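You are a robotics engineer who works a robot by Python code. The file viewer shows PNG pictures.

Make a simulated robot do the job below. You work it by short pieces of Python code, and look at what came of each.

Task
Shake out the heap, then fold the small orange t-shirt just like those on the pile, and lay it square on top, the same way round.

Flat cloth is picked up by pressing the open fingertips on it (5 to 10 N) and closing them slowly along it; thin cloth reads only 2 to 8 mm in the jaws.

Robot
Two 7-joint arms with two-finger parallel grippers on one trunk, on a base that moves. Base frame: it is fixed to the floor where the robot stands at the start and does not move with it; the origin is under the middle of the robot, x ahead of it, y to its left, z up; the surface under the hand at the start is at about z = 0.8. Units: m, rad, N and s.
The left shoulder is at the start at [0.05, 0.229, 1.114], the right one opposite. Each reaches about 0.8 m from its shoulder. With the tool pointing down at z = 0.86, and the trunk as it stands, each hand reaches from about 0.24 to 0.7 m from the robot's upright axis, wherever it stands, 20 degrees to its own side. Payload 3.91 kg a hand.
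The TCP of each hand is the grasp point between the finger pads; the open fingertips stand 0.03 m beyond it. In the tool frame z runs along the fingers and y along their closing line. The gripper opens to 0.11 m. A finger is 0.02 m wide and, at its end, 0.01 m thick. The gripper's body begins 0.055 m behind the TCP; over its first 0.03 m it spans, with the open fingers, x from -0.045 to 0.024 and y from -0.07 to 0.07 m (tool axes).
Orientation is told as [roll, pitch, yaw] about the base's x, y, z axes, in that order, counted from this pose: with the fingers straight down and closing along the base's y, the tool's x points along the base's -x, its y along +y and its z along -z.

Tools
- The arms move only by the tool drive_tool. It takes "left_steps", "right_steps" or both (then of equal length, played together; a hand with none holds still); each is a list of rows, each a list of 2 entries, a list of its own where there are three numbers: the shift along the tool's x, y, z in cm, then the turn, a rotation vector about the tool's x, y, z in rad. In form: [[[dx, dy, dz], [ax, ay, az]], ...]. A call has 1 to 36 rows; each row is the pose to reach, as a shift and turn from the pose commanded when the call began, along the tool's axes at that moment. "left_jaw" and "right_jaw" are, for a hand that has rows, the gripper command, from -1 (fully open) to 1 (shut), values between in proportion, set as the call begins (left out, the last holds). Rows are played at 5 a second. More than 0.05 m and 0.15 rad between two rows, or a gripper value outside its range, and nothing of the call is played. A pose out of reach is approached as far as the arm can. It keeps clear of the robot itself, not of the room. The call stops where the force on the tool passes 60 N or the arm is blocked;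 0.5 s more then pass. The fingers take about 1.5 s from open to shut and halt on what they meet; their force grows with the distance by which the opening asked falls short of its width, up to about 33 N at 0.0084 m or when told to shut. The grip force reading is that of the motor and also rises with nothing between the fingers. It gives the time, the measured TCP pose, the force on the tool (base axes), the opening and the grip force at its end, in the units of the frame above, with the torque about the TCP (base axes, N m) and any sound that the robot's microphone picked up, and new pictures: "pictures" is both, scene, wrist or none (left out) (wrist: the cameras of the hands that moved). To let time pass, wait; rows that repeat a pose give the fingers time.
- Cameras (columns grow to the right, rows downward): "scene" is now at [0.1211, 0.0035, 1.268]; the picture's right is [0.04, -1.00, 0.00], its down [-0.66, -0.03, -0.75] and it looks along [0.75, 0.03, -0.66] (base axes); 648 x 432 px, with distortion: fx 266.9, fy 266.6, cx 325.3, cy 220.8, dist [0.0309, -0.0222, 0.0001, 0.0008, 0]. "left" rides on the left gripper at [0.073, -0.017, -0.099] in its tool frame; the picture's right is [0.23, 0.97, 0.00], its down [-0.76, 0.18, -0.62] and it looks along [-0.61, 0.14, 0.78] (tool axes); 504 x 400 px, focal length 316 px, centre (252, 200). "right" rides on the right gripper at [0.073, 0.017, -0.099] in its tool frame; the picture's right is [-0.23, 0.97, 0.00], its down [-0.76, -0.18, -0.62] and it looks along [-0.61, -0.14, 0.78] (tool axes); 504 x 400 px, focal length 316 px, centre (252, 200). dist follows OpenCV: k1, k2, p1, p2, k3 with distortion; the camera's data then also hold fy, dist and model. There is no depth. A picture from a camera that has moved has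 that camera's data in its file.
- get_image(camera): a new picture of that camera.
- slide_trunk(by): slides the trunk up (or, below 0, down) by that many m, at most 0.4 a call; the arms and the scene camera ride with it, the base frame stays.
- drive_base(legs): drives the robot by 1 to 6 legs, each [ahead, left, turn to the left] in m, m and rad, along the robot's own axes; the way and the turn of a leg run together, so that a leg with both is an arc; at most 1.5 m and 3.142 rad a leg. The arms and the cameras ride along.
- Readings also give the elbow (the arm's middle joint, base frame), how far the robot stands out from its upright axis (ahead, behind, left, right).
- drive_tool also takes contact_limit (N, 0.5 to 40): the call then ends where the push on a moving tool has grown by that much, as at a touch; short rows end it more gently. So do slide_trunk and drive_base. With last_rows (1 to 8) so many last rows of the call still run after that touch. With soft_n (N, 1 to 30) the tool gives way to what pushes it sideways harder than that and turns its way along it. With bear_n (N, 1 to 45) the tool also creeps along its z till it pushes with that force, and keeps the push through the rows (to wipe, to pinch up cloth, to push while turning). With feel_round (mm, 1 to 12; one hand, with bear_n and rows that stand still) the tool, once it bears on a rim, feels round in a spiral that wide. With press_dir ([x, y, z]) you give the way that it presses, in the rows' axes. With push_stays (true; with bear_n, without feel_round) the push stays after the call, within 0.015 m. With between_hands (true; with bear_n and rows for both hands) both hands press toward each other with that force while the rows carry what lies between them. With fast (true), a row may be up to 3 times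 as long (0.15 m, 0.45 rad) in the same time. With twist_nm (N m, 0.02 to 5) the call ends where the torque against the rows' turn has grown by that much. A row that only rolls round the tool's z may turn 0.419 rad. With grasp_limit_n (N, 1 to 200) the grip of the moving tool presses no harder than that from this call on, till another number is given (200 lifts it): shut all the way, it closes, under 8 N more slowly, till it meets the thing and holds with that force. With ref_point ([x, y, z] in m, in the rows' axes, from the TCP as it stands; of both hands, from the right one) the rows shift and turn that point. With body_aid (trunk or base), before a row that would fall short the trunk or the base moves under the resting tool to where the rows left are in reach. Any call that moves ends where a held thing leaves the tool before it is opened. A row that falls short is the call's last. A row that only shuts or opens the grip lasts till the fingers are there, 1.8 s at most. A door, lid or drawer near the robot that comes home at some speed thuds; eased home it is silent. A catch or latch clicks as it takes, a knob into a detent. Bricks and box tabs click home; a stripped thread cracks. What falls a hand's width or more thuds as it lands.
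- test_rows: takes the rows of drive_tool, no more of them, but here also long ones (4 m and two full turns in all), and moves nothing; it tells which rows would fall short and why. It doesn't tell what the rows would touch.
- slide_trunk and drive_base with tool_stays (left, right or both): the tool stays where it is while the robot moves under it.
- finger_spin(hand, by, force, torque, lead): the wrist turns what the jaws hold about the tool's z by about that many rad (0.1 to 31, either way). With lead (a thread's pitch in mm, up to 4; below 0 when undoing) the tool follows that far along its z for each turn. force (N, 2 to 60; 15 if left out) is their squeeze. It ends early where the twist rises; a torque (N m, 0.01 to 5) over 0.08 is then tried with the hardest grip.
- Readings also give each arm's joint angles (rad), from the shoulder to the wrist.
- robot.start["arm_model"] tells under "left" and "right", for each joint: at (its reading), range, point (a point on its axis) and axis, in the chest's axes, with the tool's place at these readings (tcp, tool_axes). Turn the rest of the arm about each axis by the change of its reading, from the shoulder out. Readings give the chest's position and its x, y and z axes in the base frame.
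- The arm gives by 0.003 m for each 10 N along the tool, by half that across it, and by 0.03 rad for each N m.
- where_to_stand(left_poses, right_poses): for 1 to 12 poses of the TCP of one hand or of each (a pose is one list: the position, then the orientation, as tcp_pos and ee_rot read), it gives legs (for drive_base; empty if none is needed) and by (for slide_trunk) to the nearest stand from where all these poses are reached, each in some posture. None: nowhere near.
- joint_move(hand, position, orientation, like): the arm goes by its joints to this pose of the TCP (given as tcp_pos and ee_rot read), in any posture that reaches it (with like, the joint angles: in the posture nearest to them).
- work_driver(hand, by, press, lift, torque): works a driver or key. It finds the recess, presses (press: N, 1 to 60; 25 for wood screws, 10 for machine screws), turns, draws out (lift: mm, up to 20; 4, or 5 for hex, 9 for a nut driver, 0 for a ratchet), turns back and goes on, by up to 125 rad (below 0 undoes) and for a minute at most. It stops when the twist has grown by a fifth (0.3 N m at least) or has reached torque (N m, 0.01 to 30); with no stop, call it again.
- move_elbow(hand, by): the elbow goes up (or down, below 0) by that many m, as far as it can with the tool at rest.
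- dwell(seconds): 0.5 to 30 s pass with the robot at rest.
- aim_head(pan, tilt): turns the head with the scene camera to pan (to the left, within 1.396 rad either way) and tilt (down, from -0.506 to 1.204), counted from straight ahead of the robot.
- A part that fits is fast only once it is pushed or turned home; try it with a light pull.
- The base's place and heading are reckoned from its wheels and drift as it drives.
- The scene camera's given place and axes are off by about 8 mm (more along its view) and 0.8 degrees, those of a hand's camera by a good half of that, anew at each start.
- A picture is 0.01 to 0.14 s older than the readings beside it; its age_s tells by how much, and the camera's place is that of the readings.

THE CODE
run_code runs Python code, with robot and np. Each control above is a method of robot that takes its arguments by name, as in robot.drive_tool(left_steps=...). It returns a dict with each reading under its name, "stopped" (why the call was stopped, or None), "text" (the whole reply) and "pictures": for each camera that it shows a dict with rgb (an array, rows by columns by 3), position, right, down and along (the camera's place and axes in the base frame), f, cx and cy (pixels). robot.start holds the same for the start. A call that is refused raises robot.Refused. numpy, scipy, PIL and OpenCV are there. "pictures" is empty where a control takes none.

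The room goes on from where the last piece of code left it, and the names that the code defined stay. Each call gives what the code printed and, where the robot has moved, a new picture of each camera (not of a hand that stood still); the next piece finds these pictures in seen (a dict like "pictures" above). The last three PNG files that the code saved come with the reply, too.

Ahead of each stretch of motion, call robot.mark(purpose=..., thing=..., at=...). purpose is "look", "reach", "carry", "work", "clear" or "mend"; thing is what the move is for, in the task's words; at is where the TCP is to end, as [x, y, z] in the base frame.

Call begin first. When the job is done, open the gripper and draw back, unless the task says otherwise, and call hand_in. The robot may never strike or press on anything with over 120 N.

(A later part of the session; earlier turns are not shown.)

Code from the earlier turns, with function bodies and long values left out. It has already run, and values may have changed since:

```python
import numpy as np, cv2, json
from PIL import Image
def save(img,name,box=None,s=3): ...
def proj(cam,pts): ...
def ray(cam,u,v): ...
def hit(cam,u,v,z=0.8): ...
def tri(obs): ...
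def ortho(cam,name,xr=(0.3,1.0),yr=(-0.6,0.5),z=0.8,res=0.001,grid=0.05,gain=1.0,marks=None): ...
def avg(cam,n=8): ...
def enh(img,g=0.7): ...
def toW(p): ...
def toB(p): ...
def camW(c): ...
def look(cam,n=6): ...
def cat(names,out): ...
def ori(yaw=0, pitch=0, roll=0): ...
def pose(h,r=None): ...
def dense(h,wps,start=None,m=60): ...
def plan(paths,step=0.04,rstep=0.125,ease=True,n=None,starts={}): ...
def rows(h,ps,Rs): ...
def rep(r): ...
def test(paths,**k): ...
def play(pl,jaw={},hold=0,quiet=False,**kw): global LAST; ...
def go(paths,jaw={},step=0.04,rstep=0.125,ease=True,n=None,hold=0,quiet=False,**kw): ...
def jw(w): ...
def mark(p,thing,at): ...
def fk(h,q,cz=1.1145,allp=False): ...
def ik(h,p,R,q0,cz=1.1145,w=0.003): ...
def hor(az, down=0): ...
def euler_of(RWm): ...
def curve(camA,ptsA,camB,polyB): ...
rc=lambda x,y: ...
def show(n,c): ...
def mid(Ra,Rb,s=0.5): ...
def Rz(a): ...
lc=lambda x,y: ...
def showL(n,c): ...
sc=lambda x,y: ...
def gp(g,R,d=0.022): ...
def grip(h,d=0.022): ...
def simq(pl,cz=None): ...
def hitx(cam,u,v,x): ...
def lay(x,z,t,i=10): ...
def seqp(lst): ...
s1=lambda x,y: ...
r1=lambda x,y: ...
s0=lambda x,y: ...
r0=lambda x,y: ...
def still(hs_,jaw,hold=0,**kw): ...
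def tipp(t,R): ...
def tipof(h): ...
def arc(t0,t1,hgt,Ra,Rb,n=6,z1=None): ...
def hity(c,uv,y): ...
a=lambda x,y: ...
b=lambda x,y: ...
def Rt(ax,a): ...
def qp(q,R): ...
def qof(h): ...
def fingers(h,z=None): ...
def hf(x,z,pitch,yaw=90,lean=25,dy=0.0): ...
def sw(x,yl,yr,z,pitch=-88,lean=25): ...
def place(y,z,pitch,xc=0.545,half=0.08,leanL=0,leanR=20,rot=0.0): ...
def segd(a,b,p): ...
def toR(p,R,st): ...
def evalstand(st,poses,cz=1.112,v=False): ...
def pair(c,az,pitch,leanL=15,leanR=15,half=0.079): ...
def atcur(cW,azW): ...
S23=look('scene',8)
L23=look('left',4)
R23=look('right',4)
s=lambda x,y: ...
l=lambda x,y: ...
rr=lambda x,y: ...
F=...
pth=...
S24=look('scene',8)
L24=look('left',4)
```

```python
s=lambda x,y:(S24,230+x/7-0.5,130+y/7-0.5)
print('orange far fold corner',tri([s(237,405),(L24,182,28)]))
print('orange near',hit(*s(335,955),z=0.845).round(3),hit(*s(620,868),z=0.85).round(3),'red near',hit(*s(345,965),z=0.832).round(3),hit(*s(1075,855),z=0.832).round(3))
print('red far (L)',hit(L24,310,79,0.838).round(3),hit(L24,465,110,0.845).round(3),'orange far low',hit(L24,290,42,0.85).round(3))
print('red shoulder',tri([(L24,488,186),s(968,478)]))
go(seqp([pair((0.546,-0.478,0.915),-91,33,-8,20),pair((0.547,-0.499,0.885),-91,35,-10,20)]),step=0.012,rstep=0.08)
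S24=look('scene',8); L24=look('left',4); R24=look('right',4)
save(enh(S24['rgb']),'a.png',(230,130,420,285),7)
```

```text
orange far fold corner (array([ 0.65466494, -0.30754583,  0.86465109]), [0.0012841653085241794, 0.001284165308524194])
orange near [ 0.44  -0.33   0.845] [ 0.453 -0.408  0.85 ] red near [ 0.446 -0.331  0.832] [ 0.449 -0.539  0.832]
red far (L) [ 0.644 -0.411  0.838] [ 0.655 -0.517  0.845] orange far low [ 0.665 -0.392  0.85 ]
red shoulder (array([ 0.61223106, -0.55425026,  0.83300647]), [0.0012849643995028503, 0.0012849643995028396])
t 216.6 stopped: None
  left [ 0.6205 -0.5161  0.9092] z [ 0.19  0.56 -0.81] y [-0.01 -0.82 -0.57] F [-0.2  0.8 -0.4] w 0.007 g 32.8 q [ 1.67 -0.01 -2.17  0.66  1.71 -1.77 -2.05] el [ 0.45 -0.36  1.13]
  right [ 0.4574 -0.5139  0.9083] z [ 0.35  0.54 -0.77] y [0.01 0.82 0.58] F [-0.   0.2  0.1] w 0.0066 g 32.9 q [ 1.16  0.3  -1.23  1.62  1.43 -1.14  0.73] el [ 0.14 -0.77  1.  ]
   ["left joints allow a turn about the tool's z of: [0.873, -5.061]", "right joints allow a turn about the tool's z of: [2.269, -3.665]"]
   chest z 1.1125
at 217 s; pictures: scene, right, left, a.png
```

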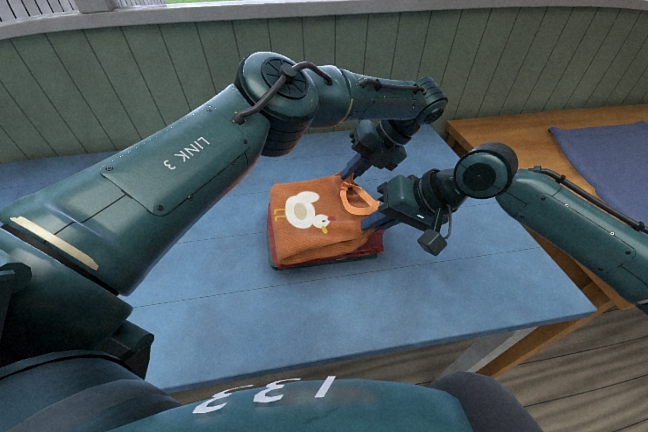

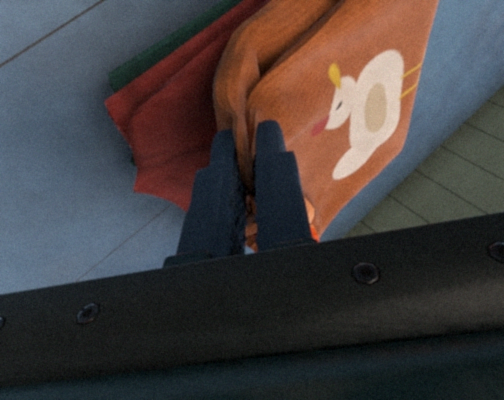

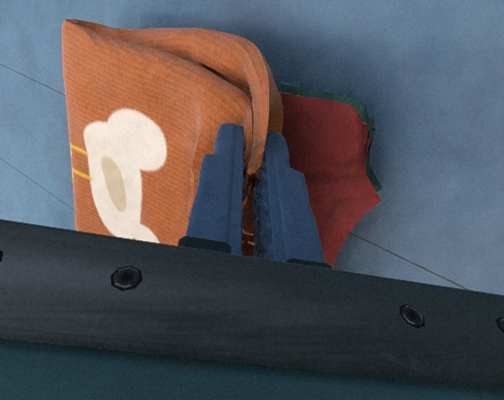

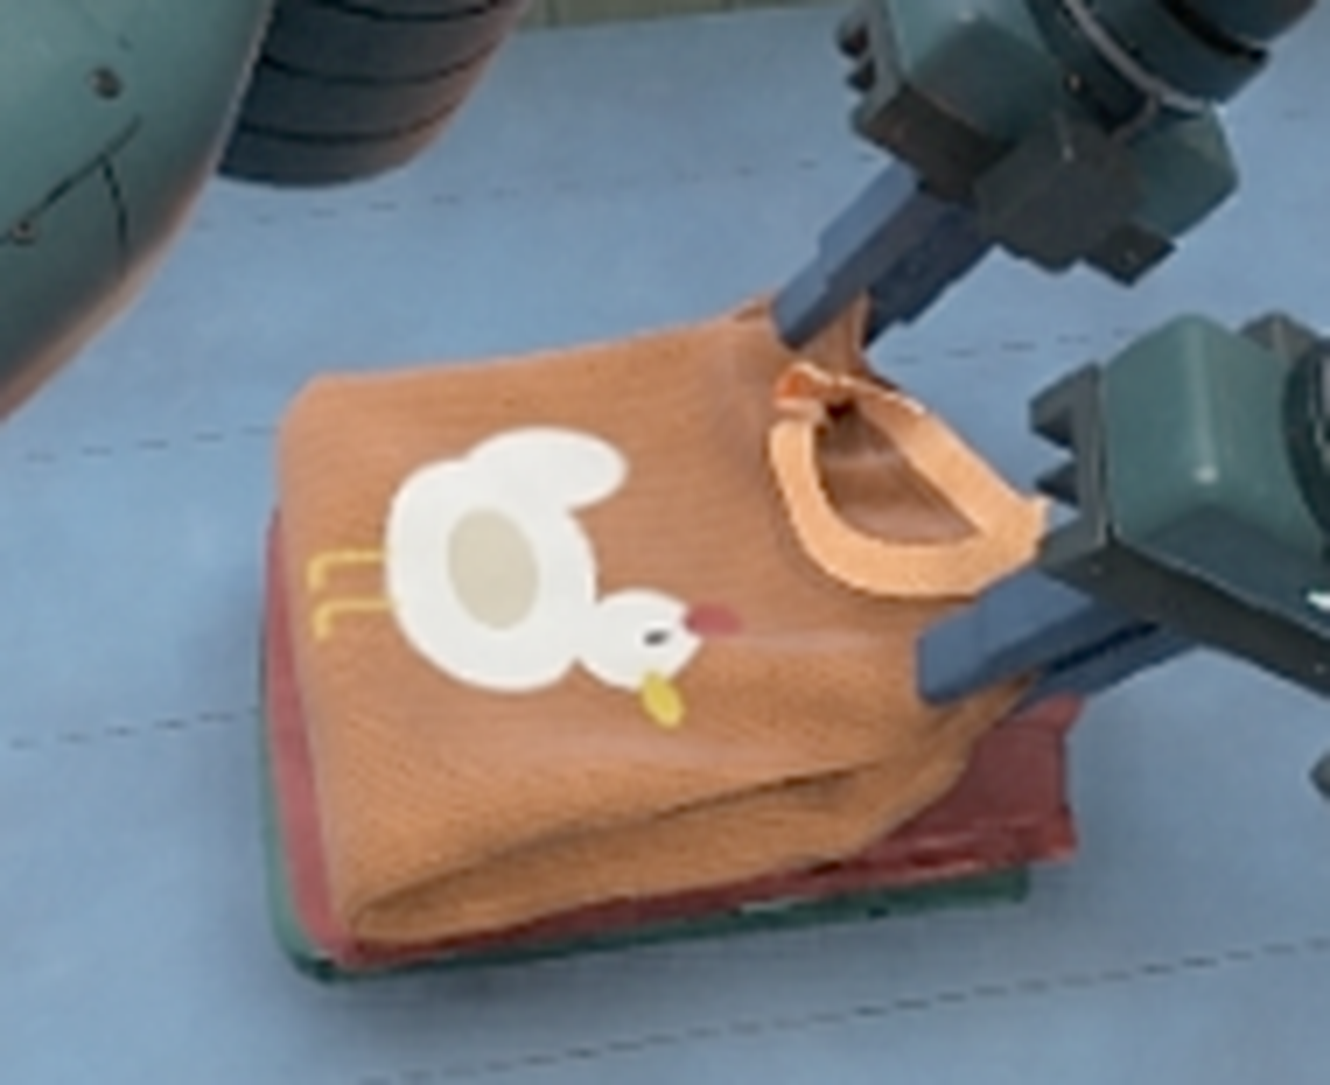

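```python
s=lambda x,y:(S24,230+x/7-0.5,130+y/7-0.5)
for k,o in {'wing':[s(492,570),(L24,113,182),(R24,375,108)],'farfold':[s(300,385),(L24,64,21),(R24,400,150)],'eye':[s(655,637),(R24,338,107)],'redcolnear':[s(1083,703),(R24,135,191),(L24,381,199)]}.items():
    t=tri(o); print(k,t[0].round(4),np.round(t[1],4))
print('near fold',hit(*s(340,915),z=0.853).round(3),'near side',hit(*s(600,905),z=0.848).round(3))
print('far side',hit(L24,200,27,0.855).round(3),'red far',hit(L24,320,96,0.843).round(3),hit(L24,360,105,0.843).round(3))
print(tipof('left'),tipof('right'))
save(enh(L24['rgb']),'b1.png',(40,0,400,270),2); save(enh(R24['rgb']),'b2.png',(90,0,450,270),2); cat(['b1.png','b2.png'],'b.png')
```

```text
wing [ 0.5526 -0.3794  0.8677] [0.0059 0.0028 0.006 ]
farfold [ 0.6541 -0.3262  0.8683] [0.0041 0.0021 0.0048]
eye [ 0.5073 -0.4259  0.8756] [0.0044 0.0044]
redcolnear [ 0.5743 -0.5685  0.754 ] [0.0247 0.0075 0.0185]
near fold [ 0.447 -0.332  0.853] near side [ 0.443 -0.401  0.848]
far side [ 0.673 -0.433  0.855] red far [ 0.655 -0.509  0.843] [ 0.656 -0.53   0.843]
[ 0.62606783 -0.49939979  0.88493682] [ 0.46788558 -0.49782854  0.88521538]
at 217 s; pictures: b.png
```

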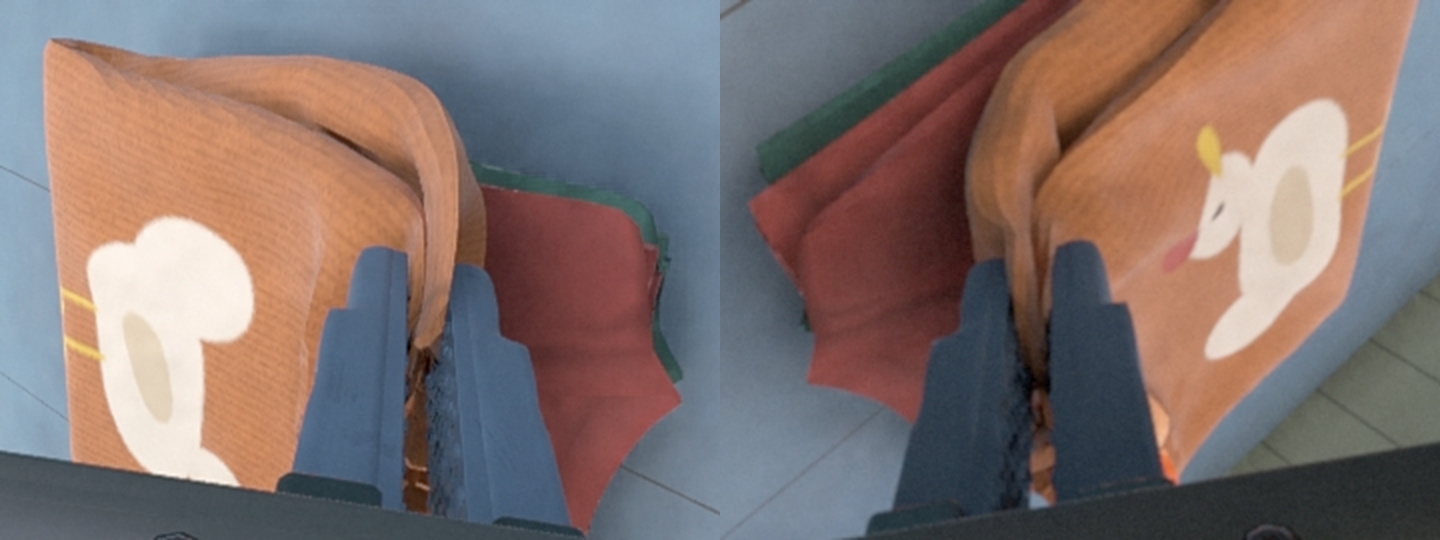

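```python
pth=seqp([pair((0.545,-0.497,0.867),-91,35,-10,20)])
r=go(pth,n=3,ease=False,contact_limit=3)
mark('clear','folded orange t-shirt on the pile',(0.545,-0.54,1.0))
out_=seqp([pair((0.545,-0.518,0.880),-91,31,-10,20),pair((0.545,-0.545,0.912),-91,22,-12,20),pair((0.535,-0.55,0.975),-88,10,-12,15,half=0.09)])
test(out_,step=0.015,rstep=0.08)
still(['left','right'],{'left':jw(0.024),'right':jw(0.024)},quiet=True)
go(out_,step=0.014,rstep=0.08)
S25=look('scene',8); L25=look('left',4); R25=look('right',4)
save(enh(S25['rgb']),'a.png',(230,130,420,285),7)
```

```text
t 218.3 stopped: None
  left [ 0.6179 -0.5159  0.8916] z [ 0.18  0.57 -0.8 ] y [-0.01 -0.82 -0.58] F [-0.1  0.1  0.3] w 0.007 g 33.3 q [ 1.64 -0.02 -2.17  0.65  1.69 -1.76 -2.04] el [ 0.45 -0.37  1.12]
  right [ 0.4554 -0.512   0.8907] z [ 0.35  0.53 -0.77] y [0.01 0.82 0.57] F [-0.1 -0.   0.9] w 0.0066 g 32.5 q [ 1.13  0.3  -1.25  1.62  1.41 -1.11  0.72] el [ 0.14 -0.77  0.99]
   ["left joints allow a turn about the tool's z of: [0.873, -5.061]", "right joints allow a turn about the tool's z of: [2.269, -3.665]"]
   chest z 1.1125
11 rows: every row is in reach
t 222.1 stopped: None
  left [ 0.6191 -0.5516  1.0042] z [ 0.2   0.17 -0.96] y [ 0.04 -0.98 -0.17] F [ 0.5  0.2 -0.1] w 0.0238 g 0.1 q [ 1.9   0.19 -1.99  0.94  1.79 -1.59 -1.87] el [ 0.47 -0.31  1.2 ]
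  right [ 0.4368 -0.5578  1.0046] z [ 0.25  0.17 -0.95] y [-0.04  0.99  0.17] F [-0.1 -0.  -0.1] w 0.0238 g 0.1 q [ 1.51  0.26 -1.26  1.64  1.47 -1.56  0.75] el [ 0.17 -0.78  1.1 ]
   ["left joints allow a turn about the tool's z of: [1.047, -4.887]", "right joints allow a turn about the tool's z of: [2.269, -3.665]"]
   chest z 1.1122
at 222 s; pictures: scene, right, left, a.png
```

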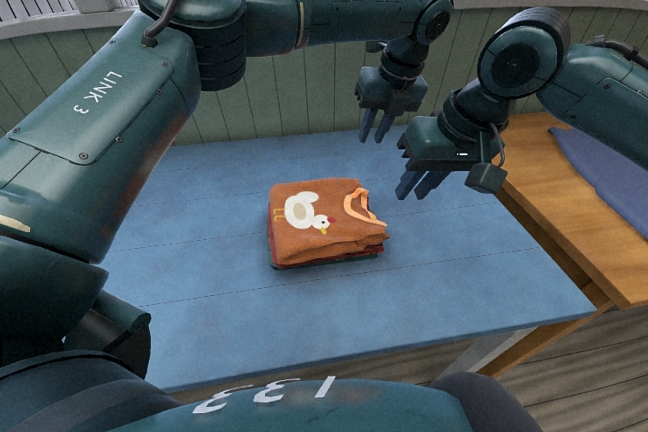

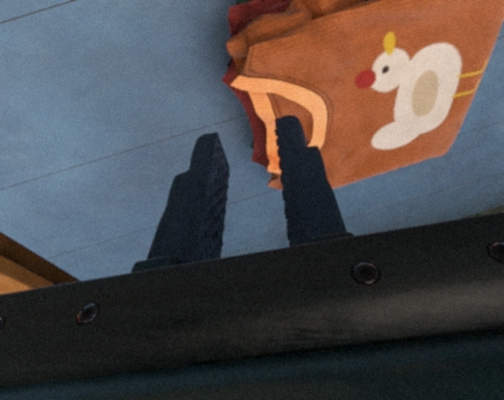

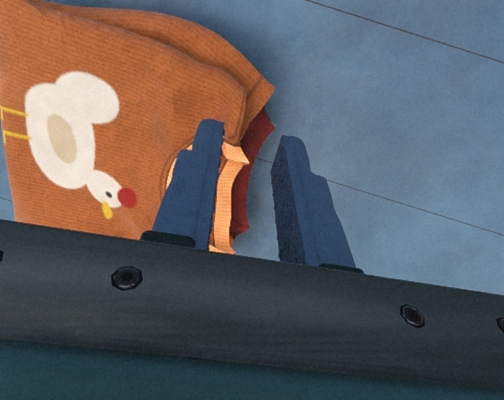

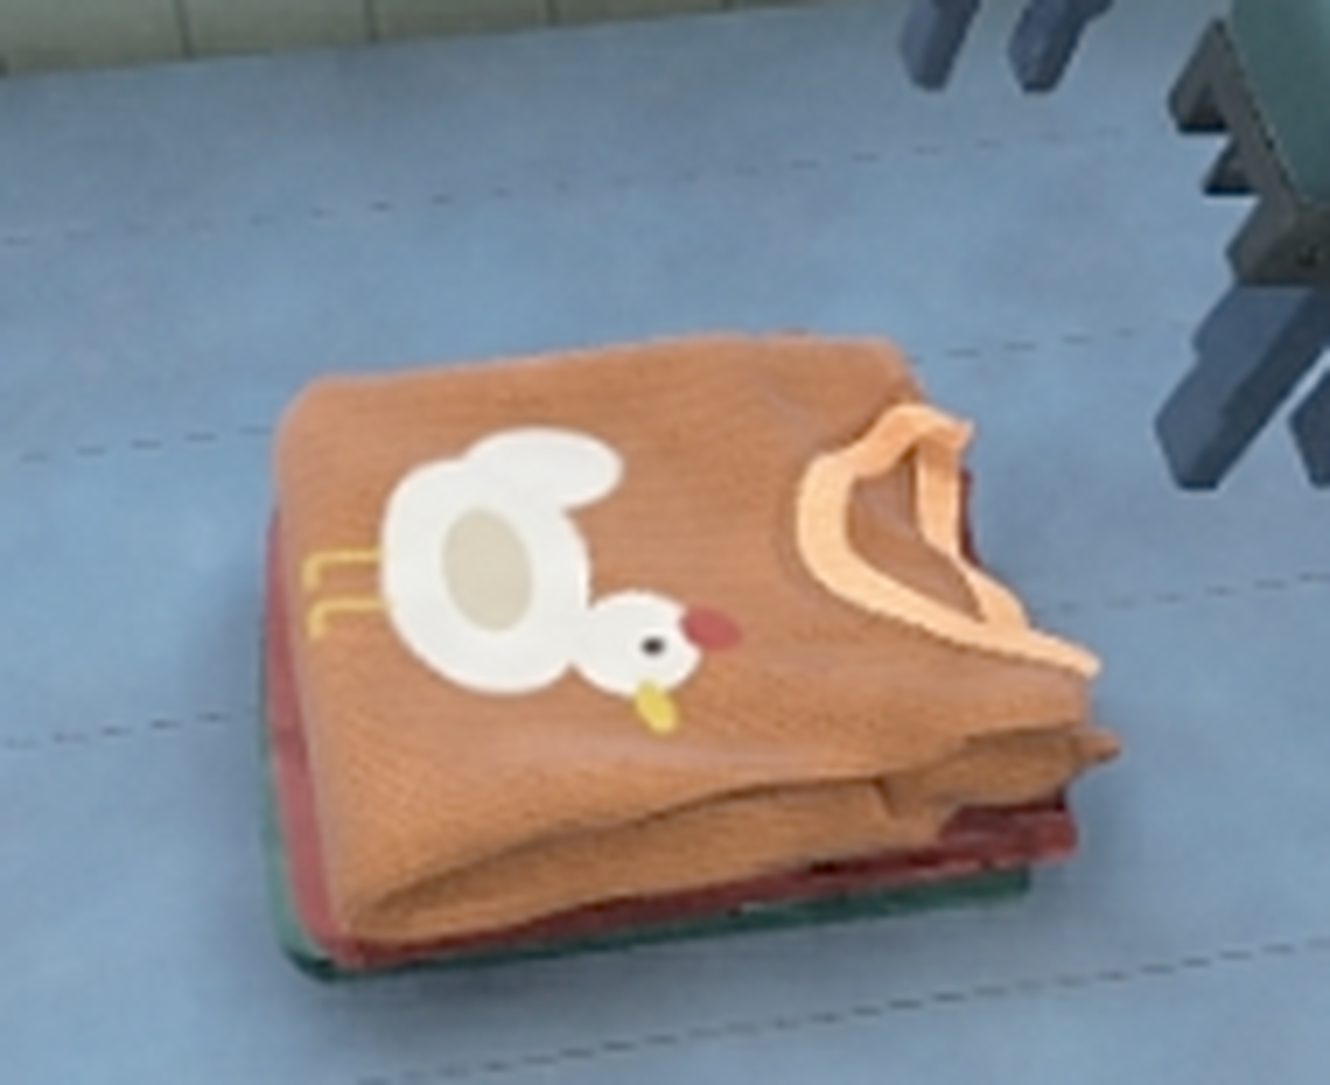

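```python
s=lambda x,y:(S25,230+x/7-0.5,130+y/7-0.5)
for k,o in {'wing':[s(487,570),(L25,61,139),(R25,425,94)],'eye':[s(654,646),(L25,109,194),(R25,385,69)],'comb':[s(712,628),(L25,127,198),(R25,366,78)],'colfar':[s(972,428),(L25,250,163)],'colnear':[s(1098,665),(R25,229,84)],'shfar':[s(895,345),(L25,246,100)]}.items():
    t=tri(o); print(k,t[0].round(4),np.round(t[1],4))
box=((0.40,0.71),(-0.60,-0.28))
a=ortho(S23,None,*box,z=0.840,res=0.0005); 
m=((a[...,0].astype(int)-a[...,1]>45)&(a[...,0].astype(int)-a[...,2]>40)&(a[...,1].astype(int)-a[...,2]<14))|(a.min(2)>170)
m=cv2.morphologyEx(m.astype(np.uint8),cv2.MORPH_OPEN,np.ones((7,7),np.uint8)); m=cv2.morphologyEx(m,cv2.MORPH_CLOSE,np.ones((21,21),np.uint8))
cr=max(cv2.findContours(m,cv2.RETR_EXTERNAL,cv2.CHAIN_APPROX_NONE)[0],key=cv2.contourArea)
outs=[]
for c,n,z in((S25,'s',0.865),(L25,'l',0.862)):
    ortho(c,n+'.png',*box,z=z,res=0.0005,gain=1.15,grid=0.02)
    im=np.array(Image.open(n+'.png')); cv2.drawContours(im,[cr],-1,(0,255,0),1); Image.fromarray(im).save(n+'.png')
cat(['s.png','l.png'],'a.png')
b=ortho(S25,None,*box,z=0.863,res=0.0005).astype(int)
mo=((b[...,0]-b[...,2]>45)&(b[...,1]-b[...,2]>14))|(b.min(2)>170)
mo=cv2.morphologyEx(mo.astype(np.uint8),cv2.MORPH_CLOSE,np.ones((21,21),np.uint8)); mo=cv2.morphologyEx(mo,cv2.MORPH_OPEN,np.ones((9,9),np.uint8))
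co=max(cv2.findContours(mo,cv2.RETR_EXTERNAL,cv2.CHAIN_APPROX_NONE)[0],key=cv2.contourArea)
for n,c in(('red',cr),('orange',co)):
    (u,v),(w,h),an=cv2.minAreaRect(c); M=cv2.moments(c)
    print(n,'centre',round(0.71-M['m01']/M['m00']*0.0005,3),round(-0.28-M['m10']/M['m00']*0.0005,3),'size',round(w*0.0005,3),round(h*0.0005,3),'angle',round(an,1),'area',round(M['m00']*0.0005**2,4))
save(enh(R25['rgb']),'b1.png',(200,0,504,220),2.4); save(enh(L25['rgb']),'b2.png',(0,0,304,270),2.2); cat(['b1.png','b2.png'],'b.png')
```

```text
wing [ 0.5519 -0.3789  0.8666] [0.0058 0.0029 0.0066]
eye [ 0.5116 -0.4241  0.8664] [0.0057 0.0025 0.0065]
comb [ 0.5139 -0.4416  0.868 ] [0.0061 0.0026 0.0069]
colfar [ 0.5871 -0.5425  0.8767] [0.0006 0.0006]
colnear [ 0.4751 -0.549   0.8764] [0.0048 0.0048]
shfar [ 0.6331 -0.5279  0.8772] [0.0003 0.0003]
red centre 0.544 -0.432 size 0.208 0.236 angle 86.7 area 0.0441
orange centre 0.549 -0.43 size 0.234 0.225 angle 86.3 area 0.0475
at 222 s; pictures: a.png, b.png
```

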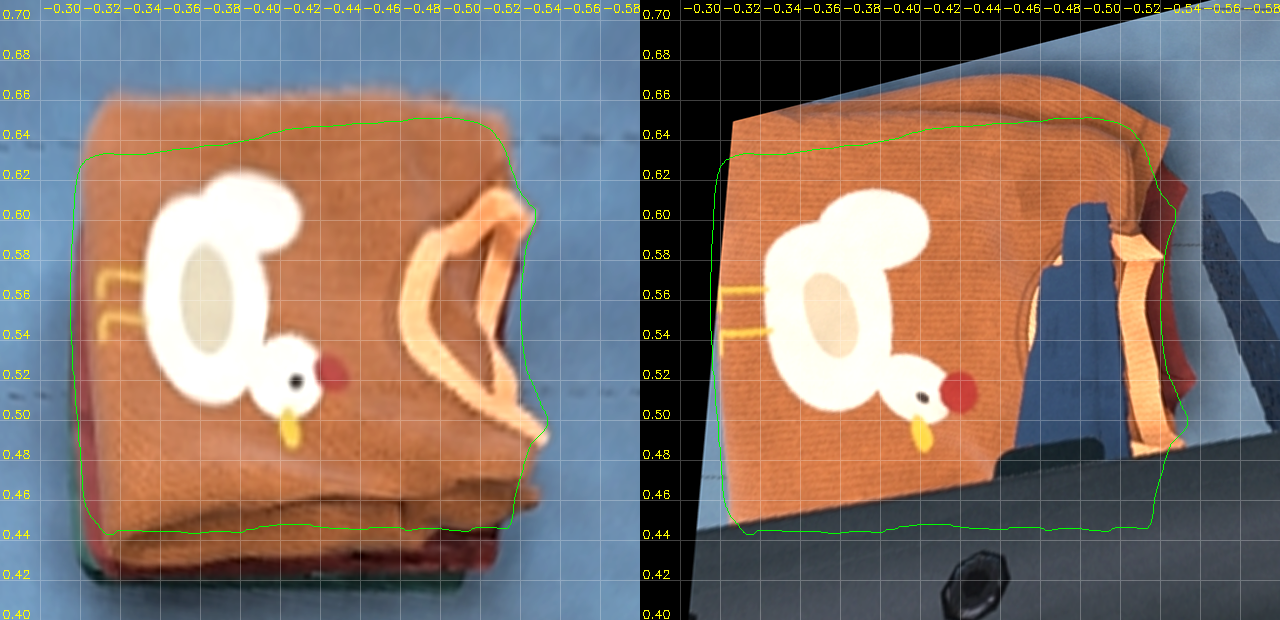

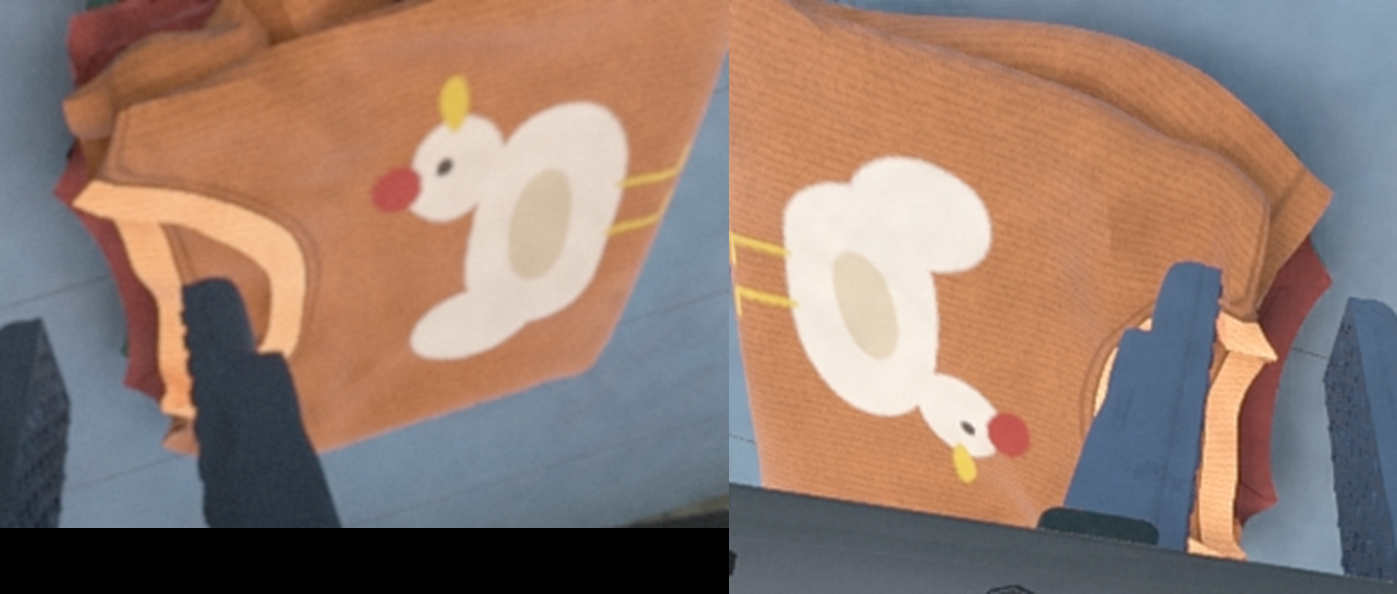

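```python
Rn=ori(-180)
mark('reach','far edge of the folded orange t-shirt',(0.695,-0.455,0.875))
pth={'left':[tipp((0.68,-0.48,0.93),Rn),tipp((0.694,-0.455,0.846),Rn)],
     'right':[((0.39,-0.63,1.04),ori(-10,0,0)),((0.34,-0.70,1.06),ori(-20,0,0))]}
test(pth,step=0.03)
go(pth,jaw={'left':jw(0.06),'right':-1},step=0.03)
L26=look('left',4); S26=look('scene',6)
ortho(L26,'a.png',(0.56,0.74),(-0.58,-0.32),z=0.85,res=0.0003,gain=1.15,grid=0.02,marks=fingers('left'))
```

```text
9 rows: every row is in reach
t 224.4 stopped: None
  left [ 0.6942 -0.4549  0.8763] z [-0.  0. -1.] y [-0. -1. -0.] F [ 0.7  0.3 -0.2] w 0.0601 g 0.1 q [ 1.65  0.48 -1.96  0.89  1.85 -1.35 -2.2 ] el [ 0.51 -0.23  1.13]
  right [ 0.34   -0.6994  1.0589] z [-0.    0.01 -1.  ] y [0.34 0.94 0.  ] F [-0.4  0.  -0.1] w 0.11 g 0.0 q [ 1.81  0.59 -1.46  1.68  1.8  -1.79  0.89] el [ 0.08 -0.83  1.18]
   ["left joints allow a turn about the tool's z of: [0.698, -5.236]", "right joints allow a turn about the tool's z of: [2.094, -3.84]"]
   chest z 1.1134
at 224 s; pictures: scene, right, left, a.png
```

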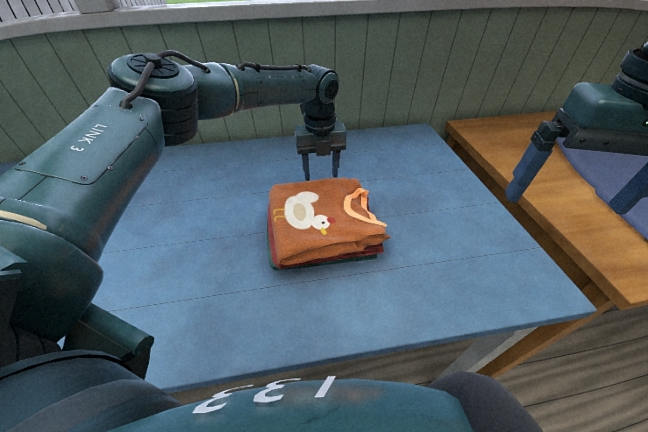

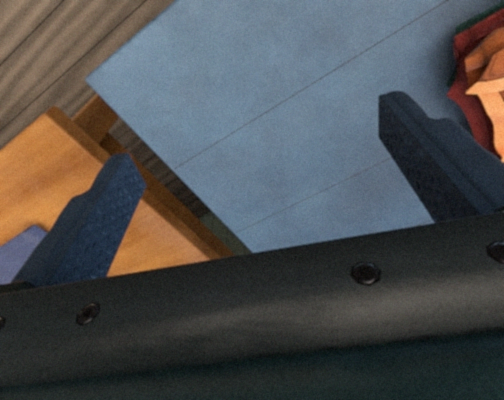

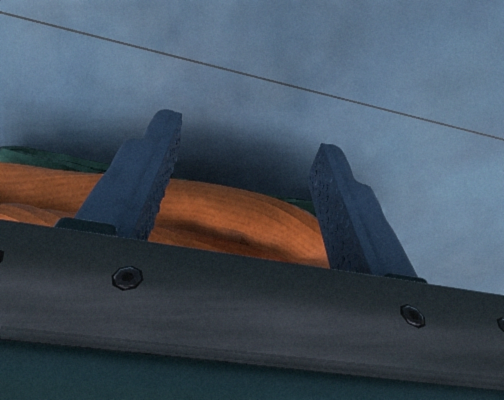

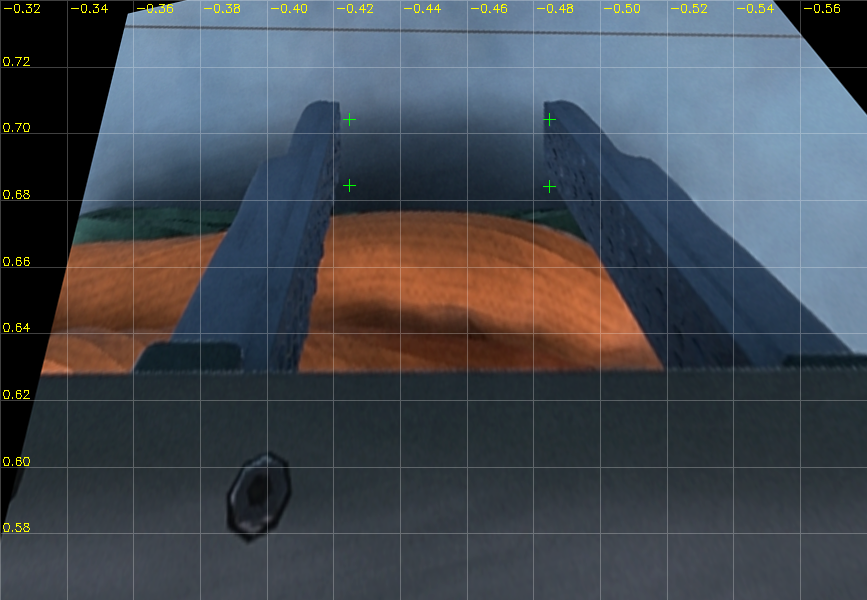

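```python
mark('work','square the far edge of the orange t-shirt',(0.663,-0.452,0.873))
r=go({'left':[tipp((0.688,-0.452,0.840),Rn),tipp((0.663,-0.452,0.843),Rn)]},step=0.007,ease=False,contact_limit=3)
mark('clear','folded orange t-shirt on the pile',(0.69,-0.44,1.0))
go({'left':[tipp((0.684,-0.452,0.85),Rn),tipp((0.675,-0.43,0.99),ori(-170))]},step=0.025)
L27=look('left',5); S27=look('scene',8)
ortho(L27,'l.png',*box,z=0.85,res=0.0005,gain=1.15,grid=0.02); ortho(S27,'s.png',*box,z=0.865,res=0.0005,gain=1.15,grid=0.02)
for n in 'sl':
    im=np.array(Image.open(n+'.png')); cv2.drawContours(im,[cr],-1,(0,255,0),1); Image.fromarray(im).save(n+'.png')
cat(['s.png','l.png'],'a.png')
save(enh(S27['rgb']),'b.png',(230,130,420,285),6)
```

```text
t 226.2 stopped: None
  left [ 0.6634 -0.453   0.8727] z [-0.  0. -1.] y [ 0. -1. -0.] F [0.2 0.7 0.1] w 0.0601 g 0.1 q [ 1.7   0.55 -2.    1.11  1.84 -1.3  -2.05] el [ 0.51 -0.21  1.14]
  right [ 0.3398 -0.6996  1.0592] z [-0.  0. -1.] y [0.34 0.94 0.  ] F [-0.3  0.  -0.1] w 0.11 g 0.0 q [ 1.81  0.59 -1.46  1.68  1.81 -1.8   0.89] el [ 0.08 -0.83  1.18]
   ["left joints allow a turn about the tool's z of: [0.873, -5.061]"]
   chest z 1.1112
t 228.4 stopped: None
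  left [ 0.674  -0.4293  1.0198] z [ 0. -0. -1.] y [ 0.17 -0.99  0.  ] F [-0.   0.5 -0.3] w 0.0601 g 0.1 q [ 1.93  0.6  -1.93  1.08  1.9  -1.58 -1.95] el [ 0.5  -0.18  1.2 ]
  right [ 0.3397 -0.6996  1.059 ] z [-0.  0. -1.] y [0.34 0.94 0.  ] F [-0.3 -0.1  0.1] w 0.11 g 0.0 q [ 1.81  0.59 -1.46  1.68  1.8  -1.79  0.89] el [ 0.08 -0.83  1.18]
   ["left joints allow a turn about the tool's z of: [1.047, -5.061]"]
   chest z 1.112
at 228 s; pictures: scene, left, a.png, b.png
```

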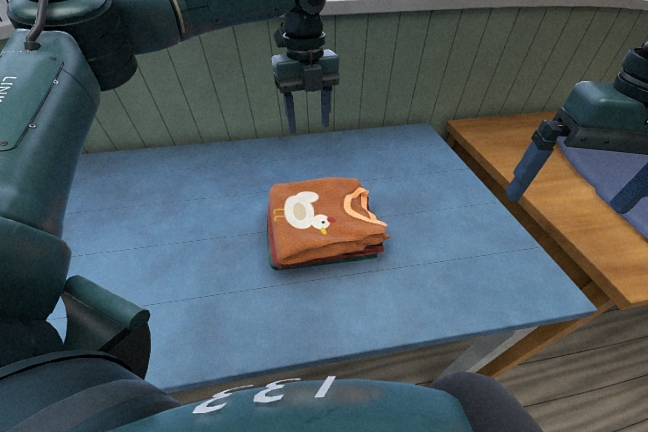

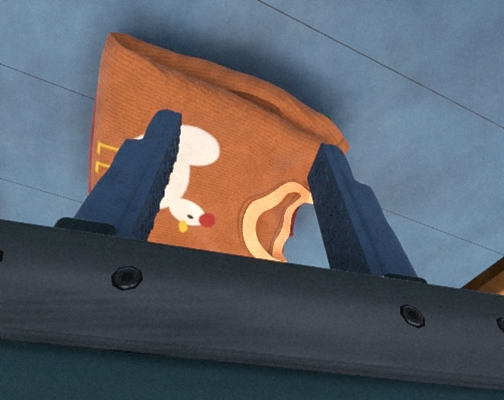

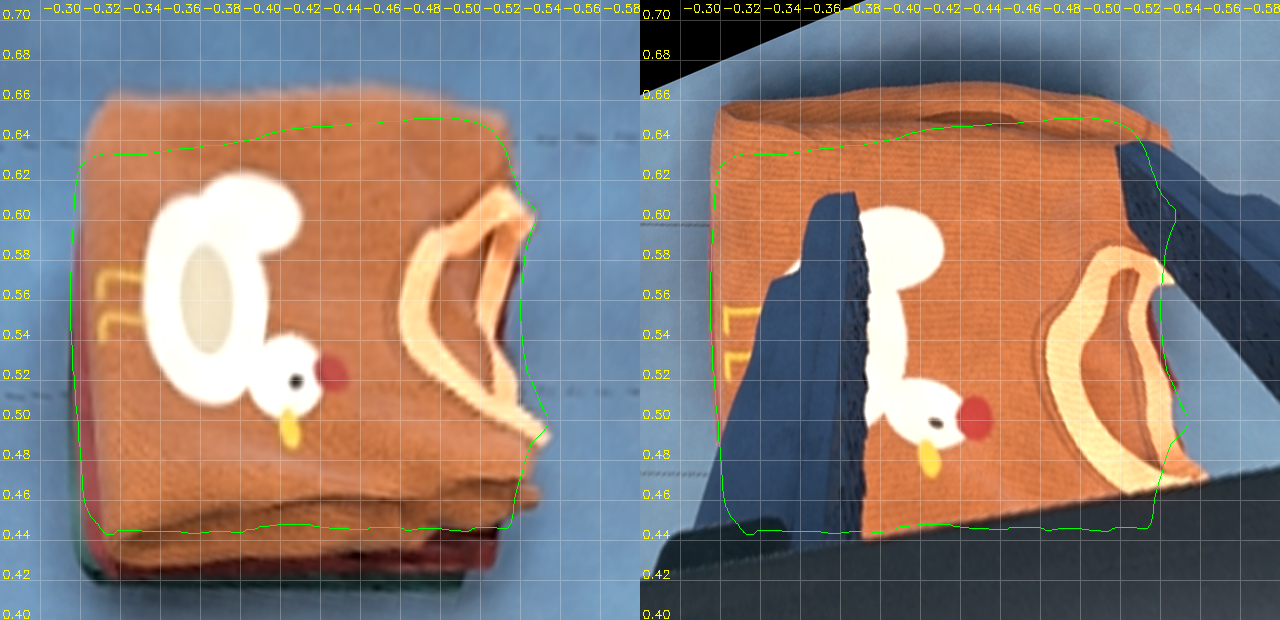

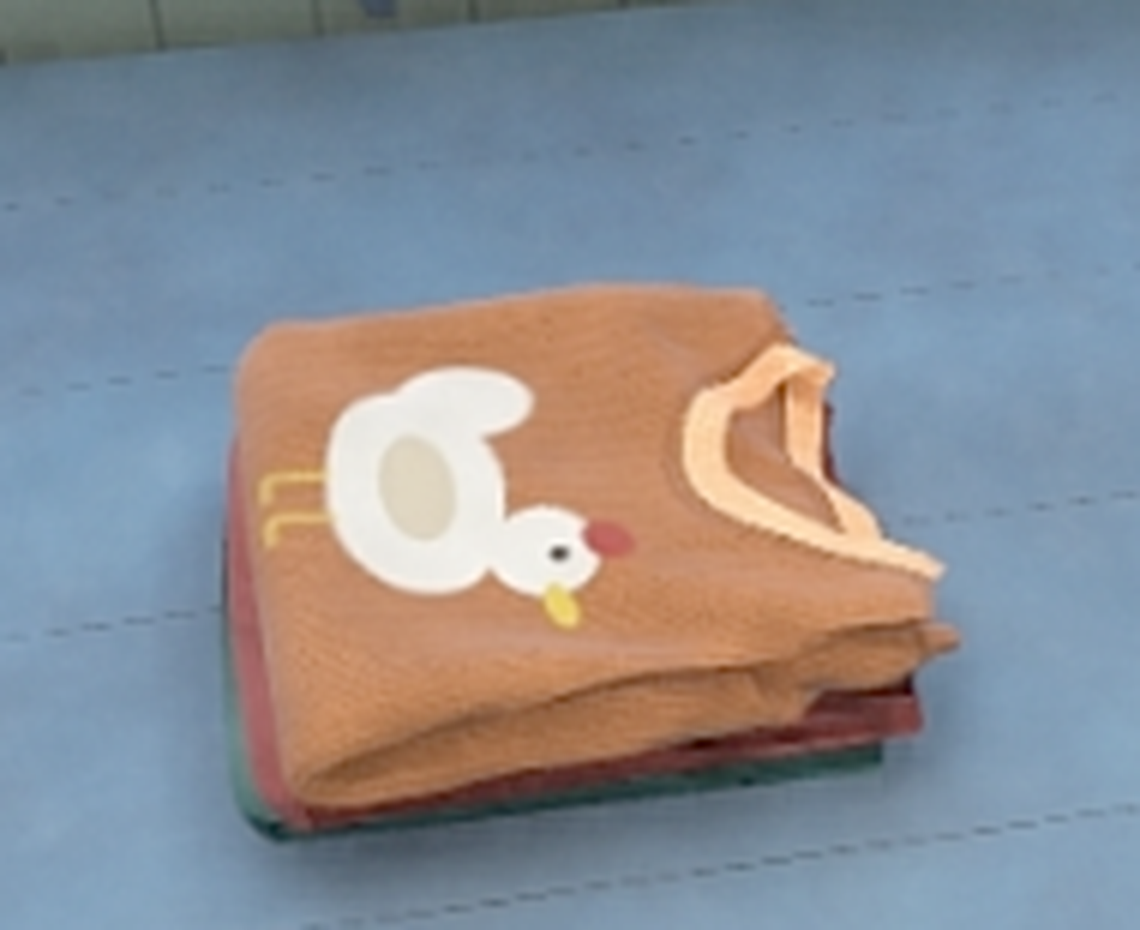

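```python
mark('clear','folded orange t-shirt on the pile',(0.56,-0.18,1.07))
paths={'left':[((0.56,-0.18,1.07),ori(-130))]}
try:
    print(test(paths))
except Exception as e:
    print('test err',e)
```

```text
9 rows: every row is in reach
None
at 228 s; pictures: scene
```

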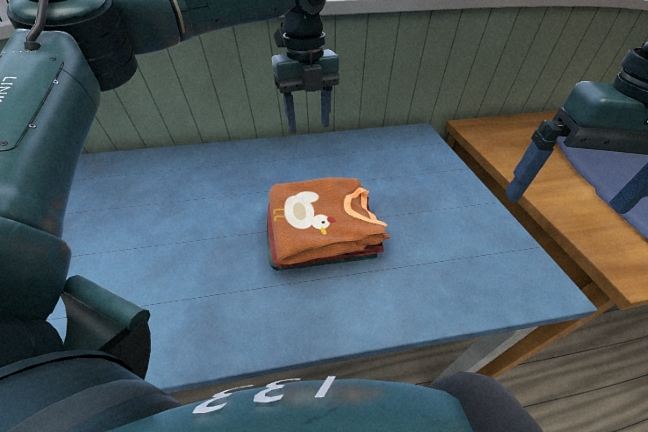

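```python
r=go(paths,jaw={'left':-1})
try:
    print(r['stopped']); print(r['text'][:900])
except Exception as e:
    print(r, e)
```

```text
t 230.6 stopped: None
  left [ 0.5599 -0.1802  1.0712] z [-0.  0. -1.] y [ 0.77 -0.64 -0.  ] F [ 0.7  0.1 -0.5] w 0.11 g 0.1 q [ 2.36  1.44 -1.93  1.9   1.8  -1.94 -1.2 ] el [0.41 0.05 1.15]
  right [ 0.3397 -0.6998  1.0589] z [-0.    0.01 -1.  ] y [0.34 0.94 0.  ] F [-0.3 -0.2 -0.1] w 0.11 g 0.0 q [ 1.81  0.59 -1.46  1.68  1.8  -1.79  0.89] el [ 0.08 -0.83  1.18]
   ["left joints allow a turn about the tool's z of: [1.745, -4.189]"]
   chest z 1.1125
None
t: 230.6
left_tcp_pos: [0.6803, -0.1116, 1.0712]
left_ee_rot: [-0.003, 0.003, -2.503]
left_ft_force: [0.7, -0.1, -0.5]
left_ft_torque: [0.02, 0.08, 0.0]
left_gripper_width: 0.11
left_finger_force: 0.1
left_joint angles: [2.363, 1.445, -1.934, 1.901, 1.805, -1.944, -1.204]
left_elbow: [0.5871, 0.1501, 1.1481]
right_tcp_pos: [0.3454, -0.5658, 1.0589]
right_ee_rot: [0.004, 0.004, -0.585]
right_ft_force: [-0.3, -0.1, -0.1]
right_ft_torque: [0.02, -0.04, 0.0]
right_gripper_width: 0.11
right_finger_force: 0.0
right_joint angles: [1.81, 0.593, -1.456, 1.677, 1.805, -1.792, 0.888]
right_elbow: [0.0609, -0.635, 1.1778]
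left joints allow a turn about the tool's z of: [1.745, -4.189]
trunk travel left (down, up): [-0.332, 0.171]
robot x, y, heading: [0.1312, -0.146, -0.815]
stands out: [0.5, 0.3, 0.6, 0.45]
chest position: [0.1316, -0.1452, 1.1125]
chest axes: [[0.6829, -0.7305, 0.0], [0.7305, 0.68
at 231 s; pictures: scene, left
```

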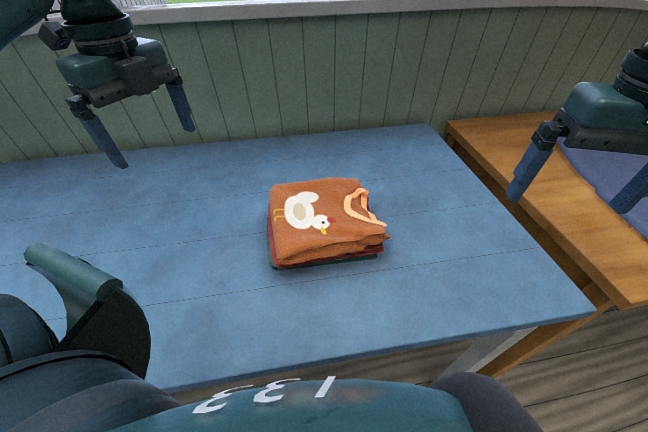

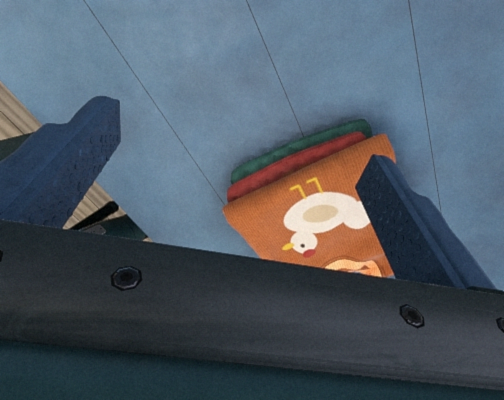

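Request:
hand_in()

```text
Handed in.
```

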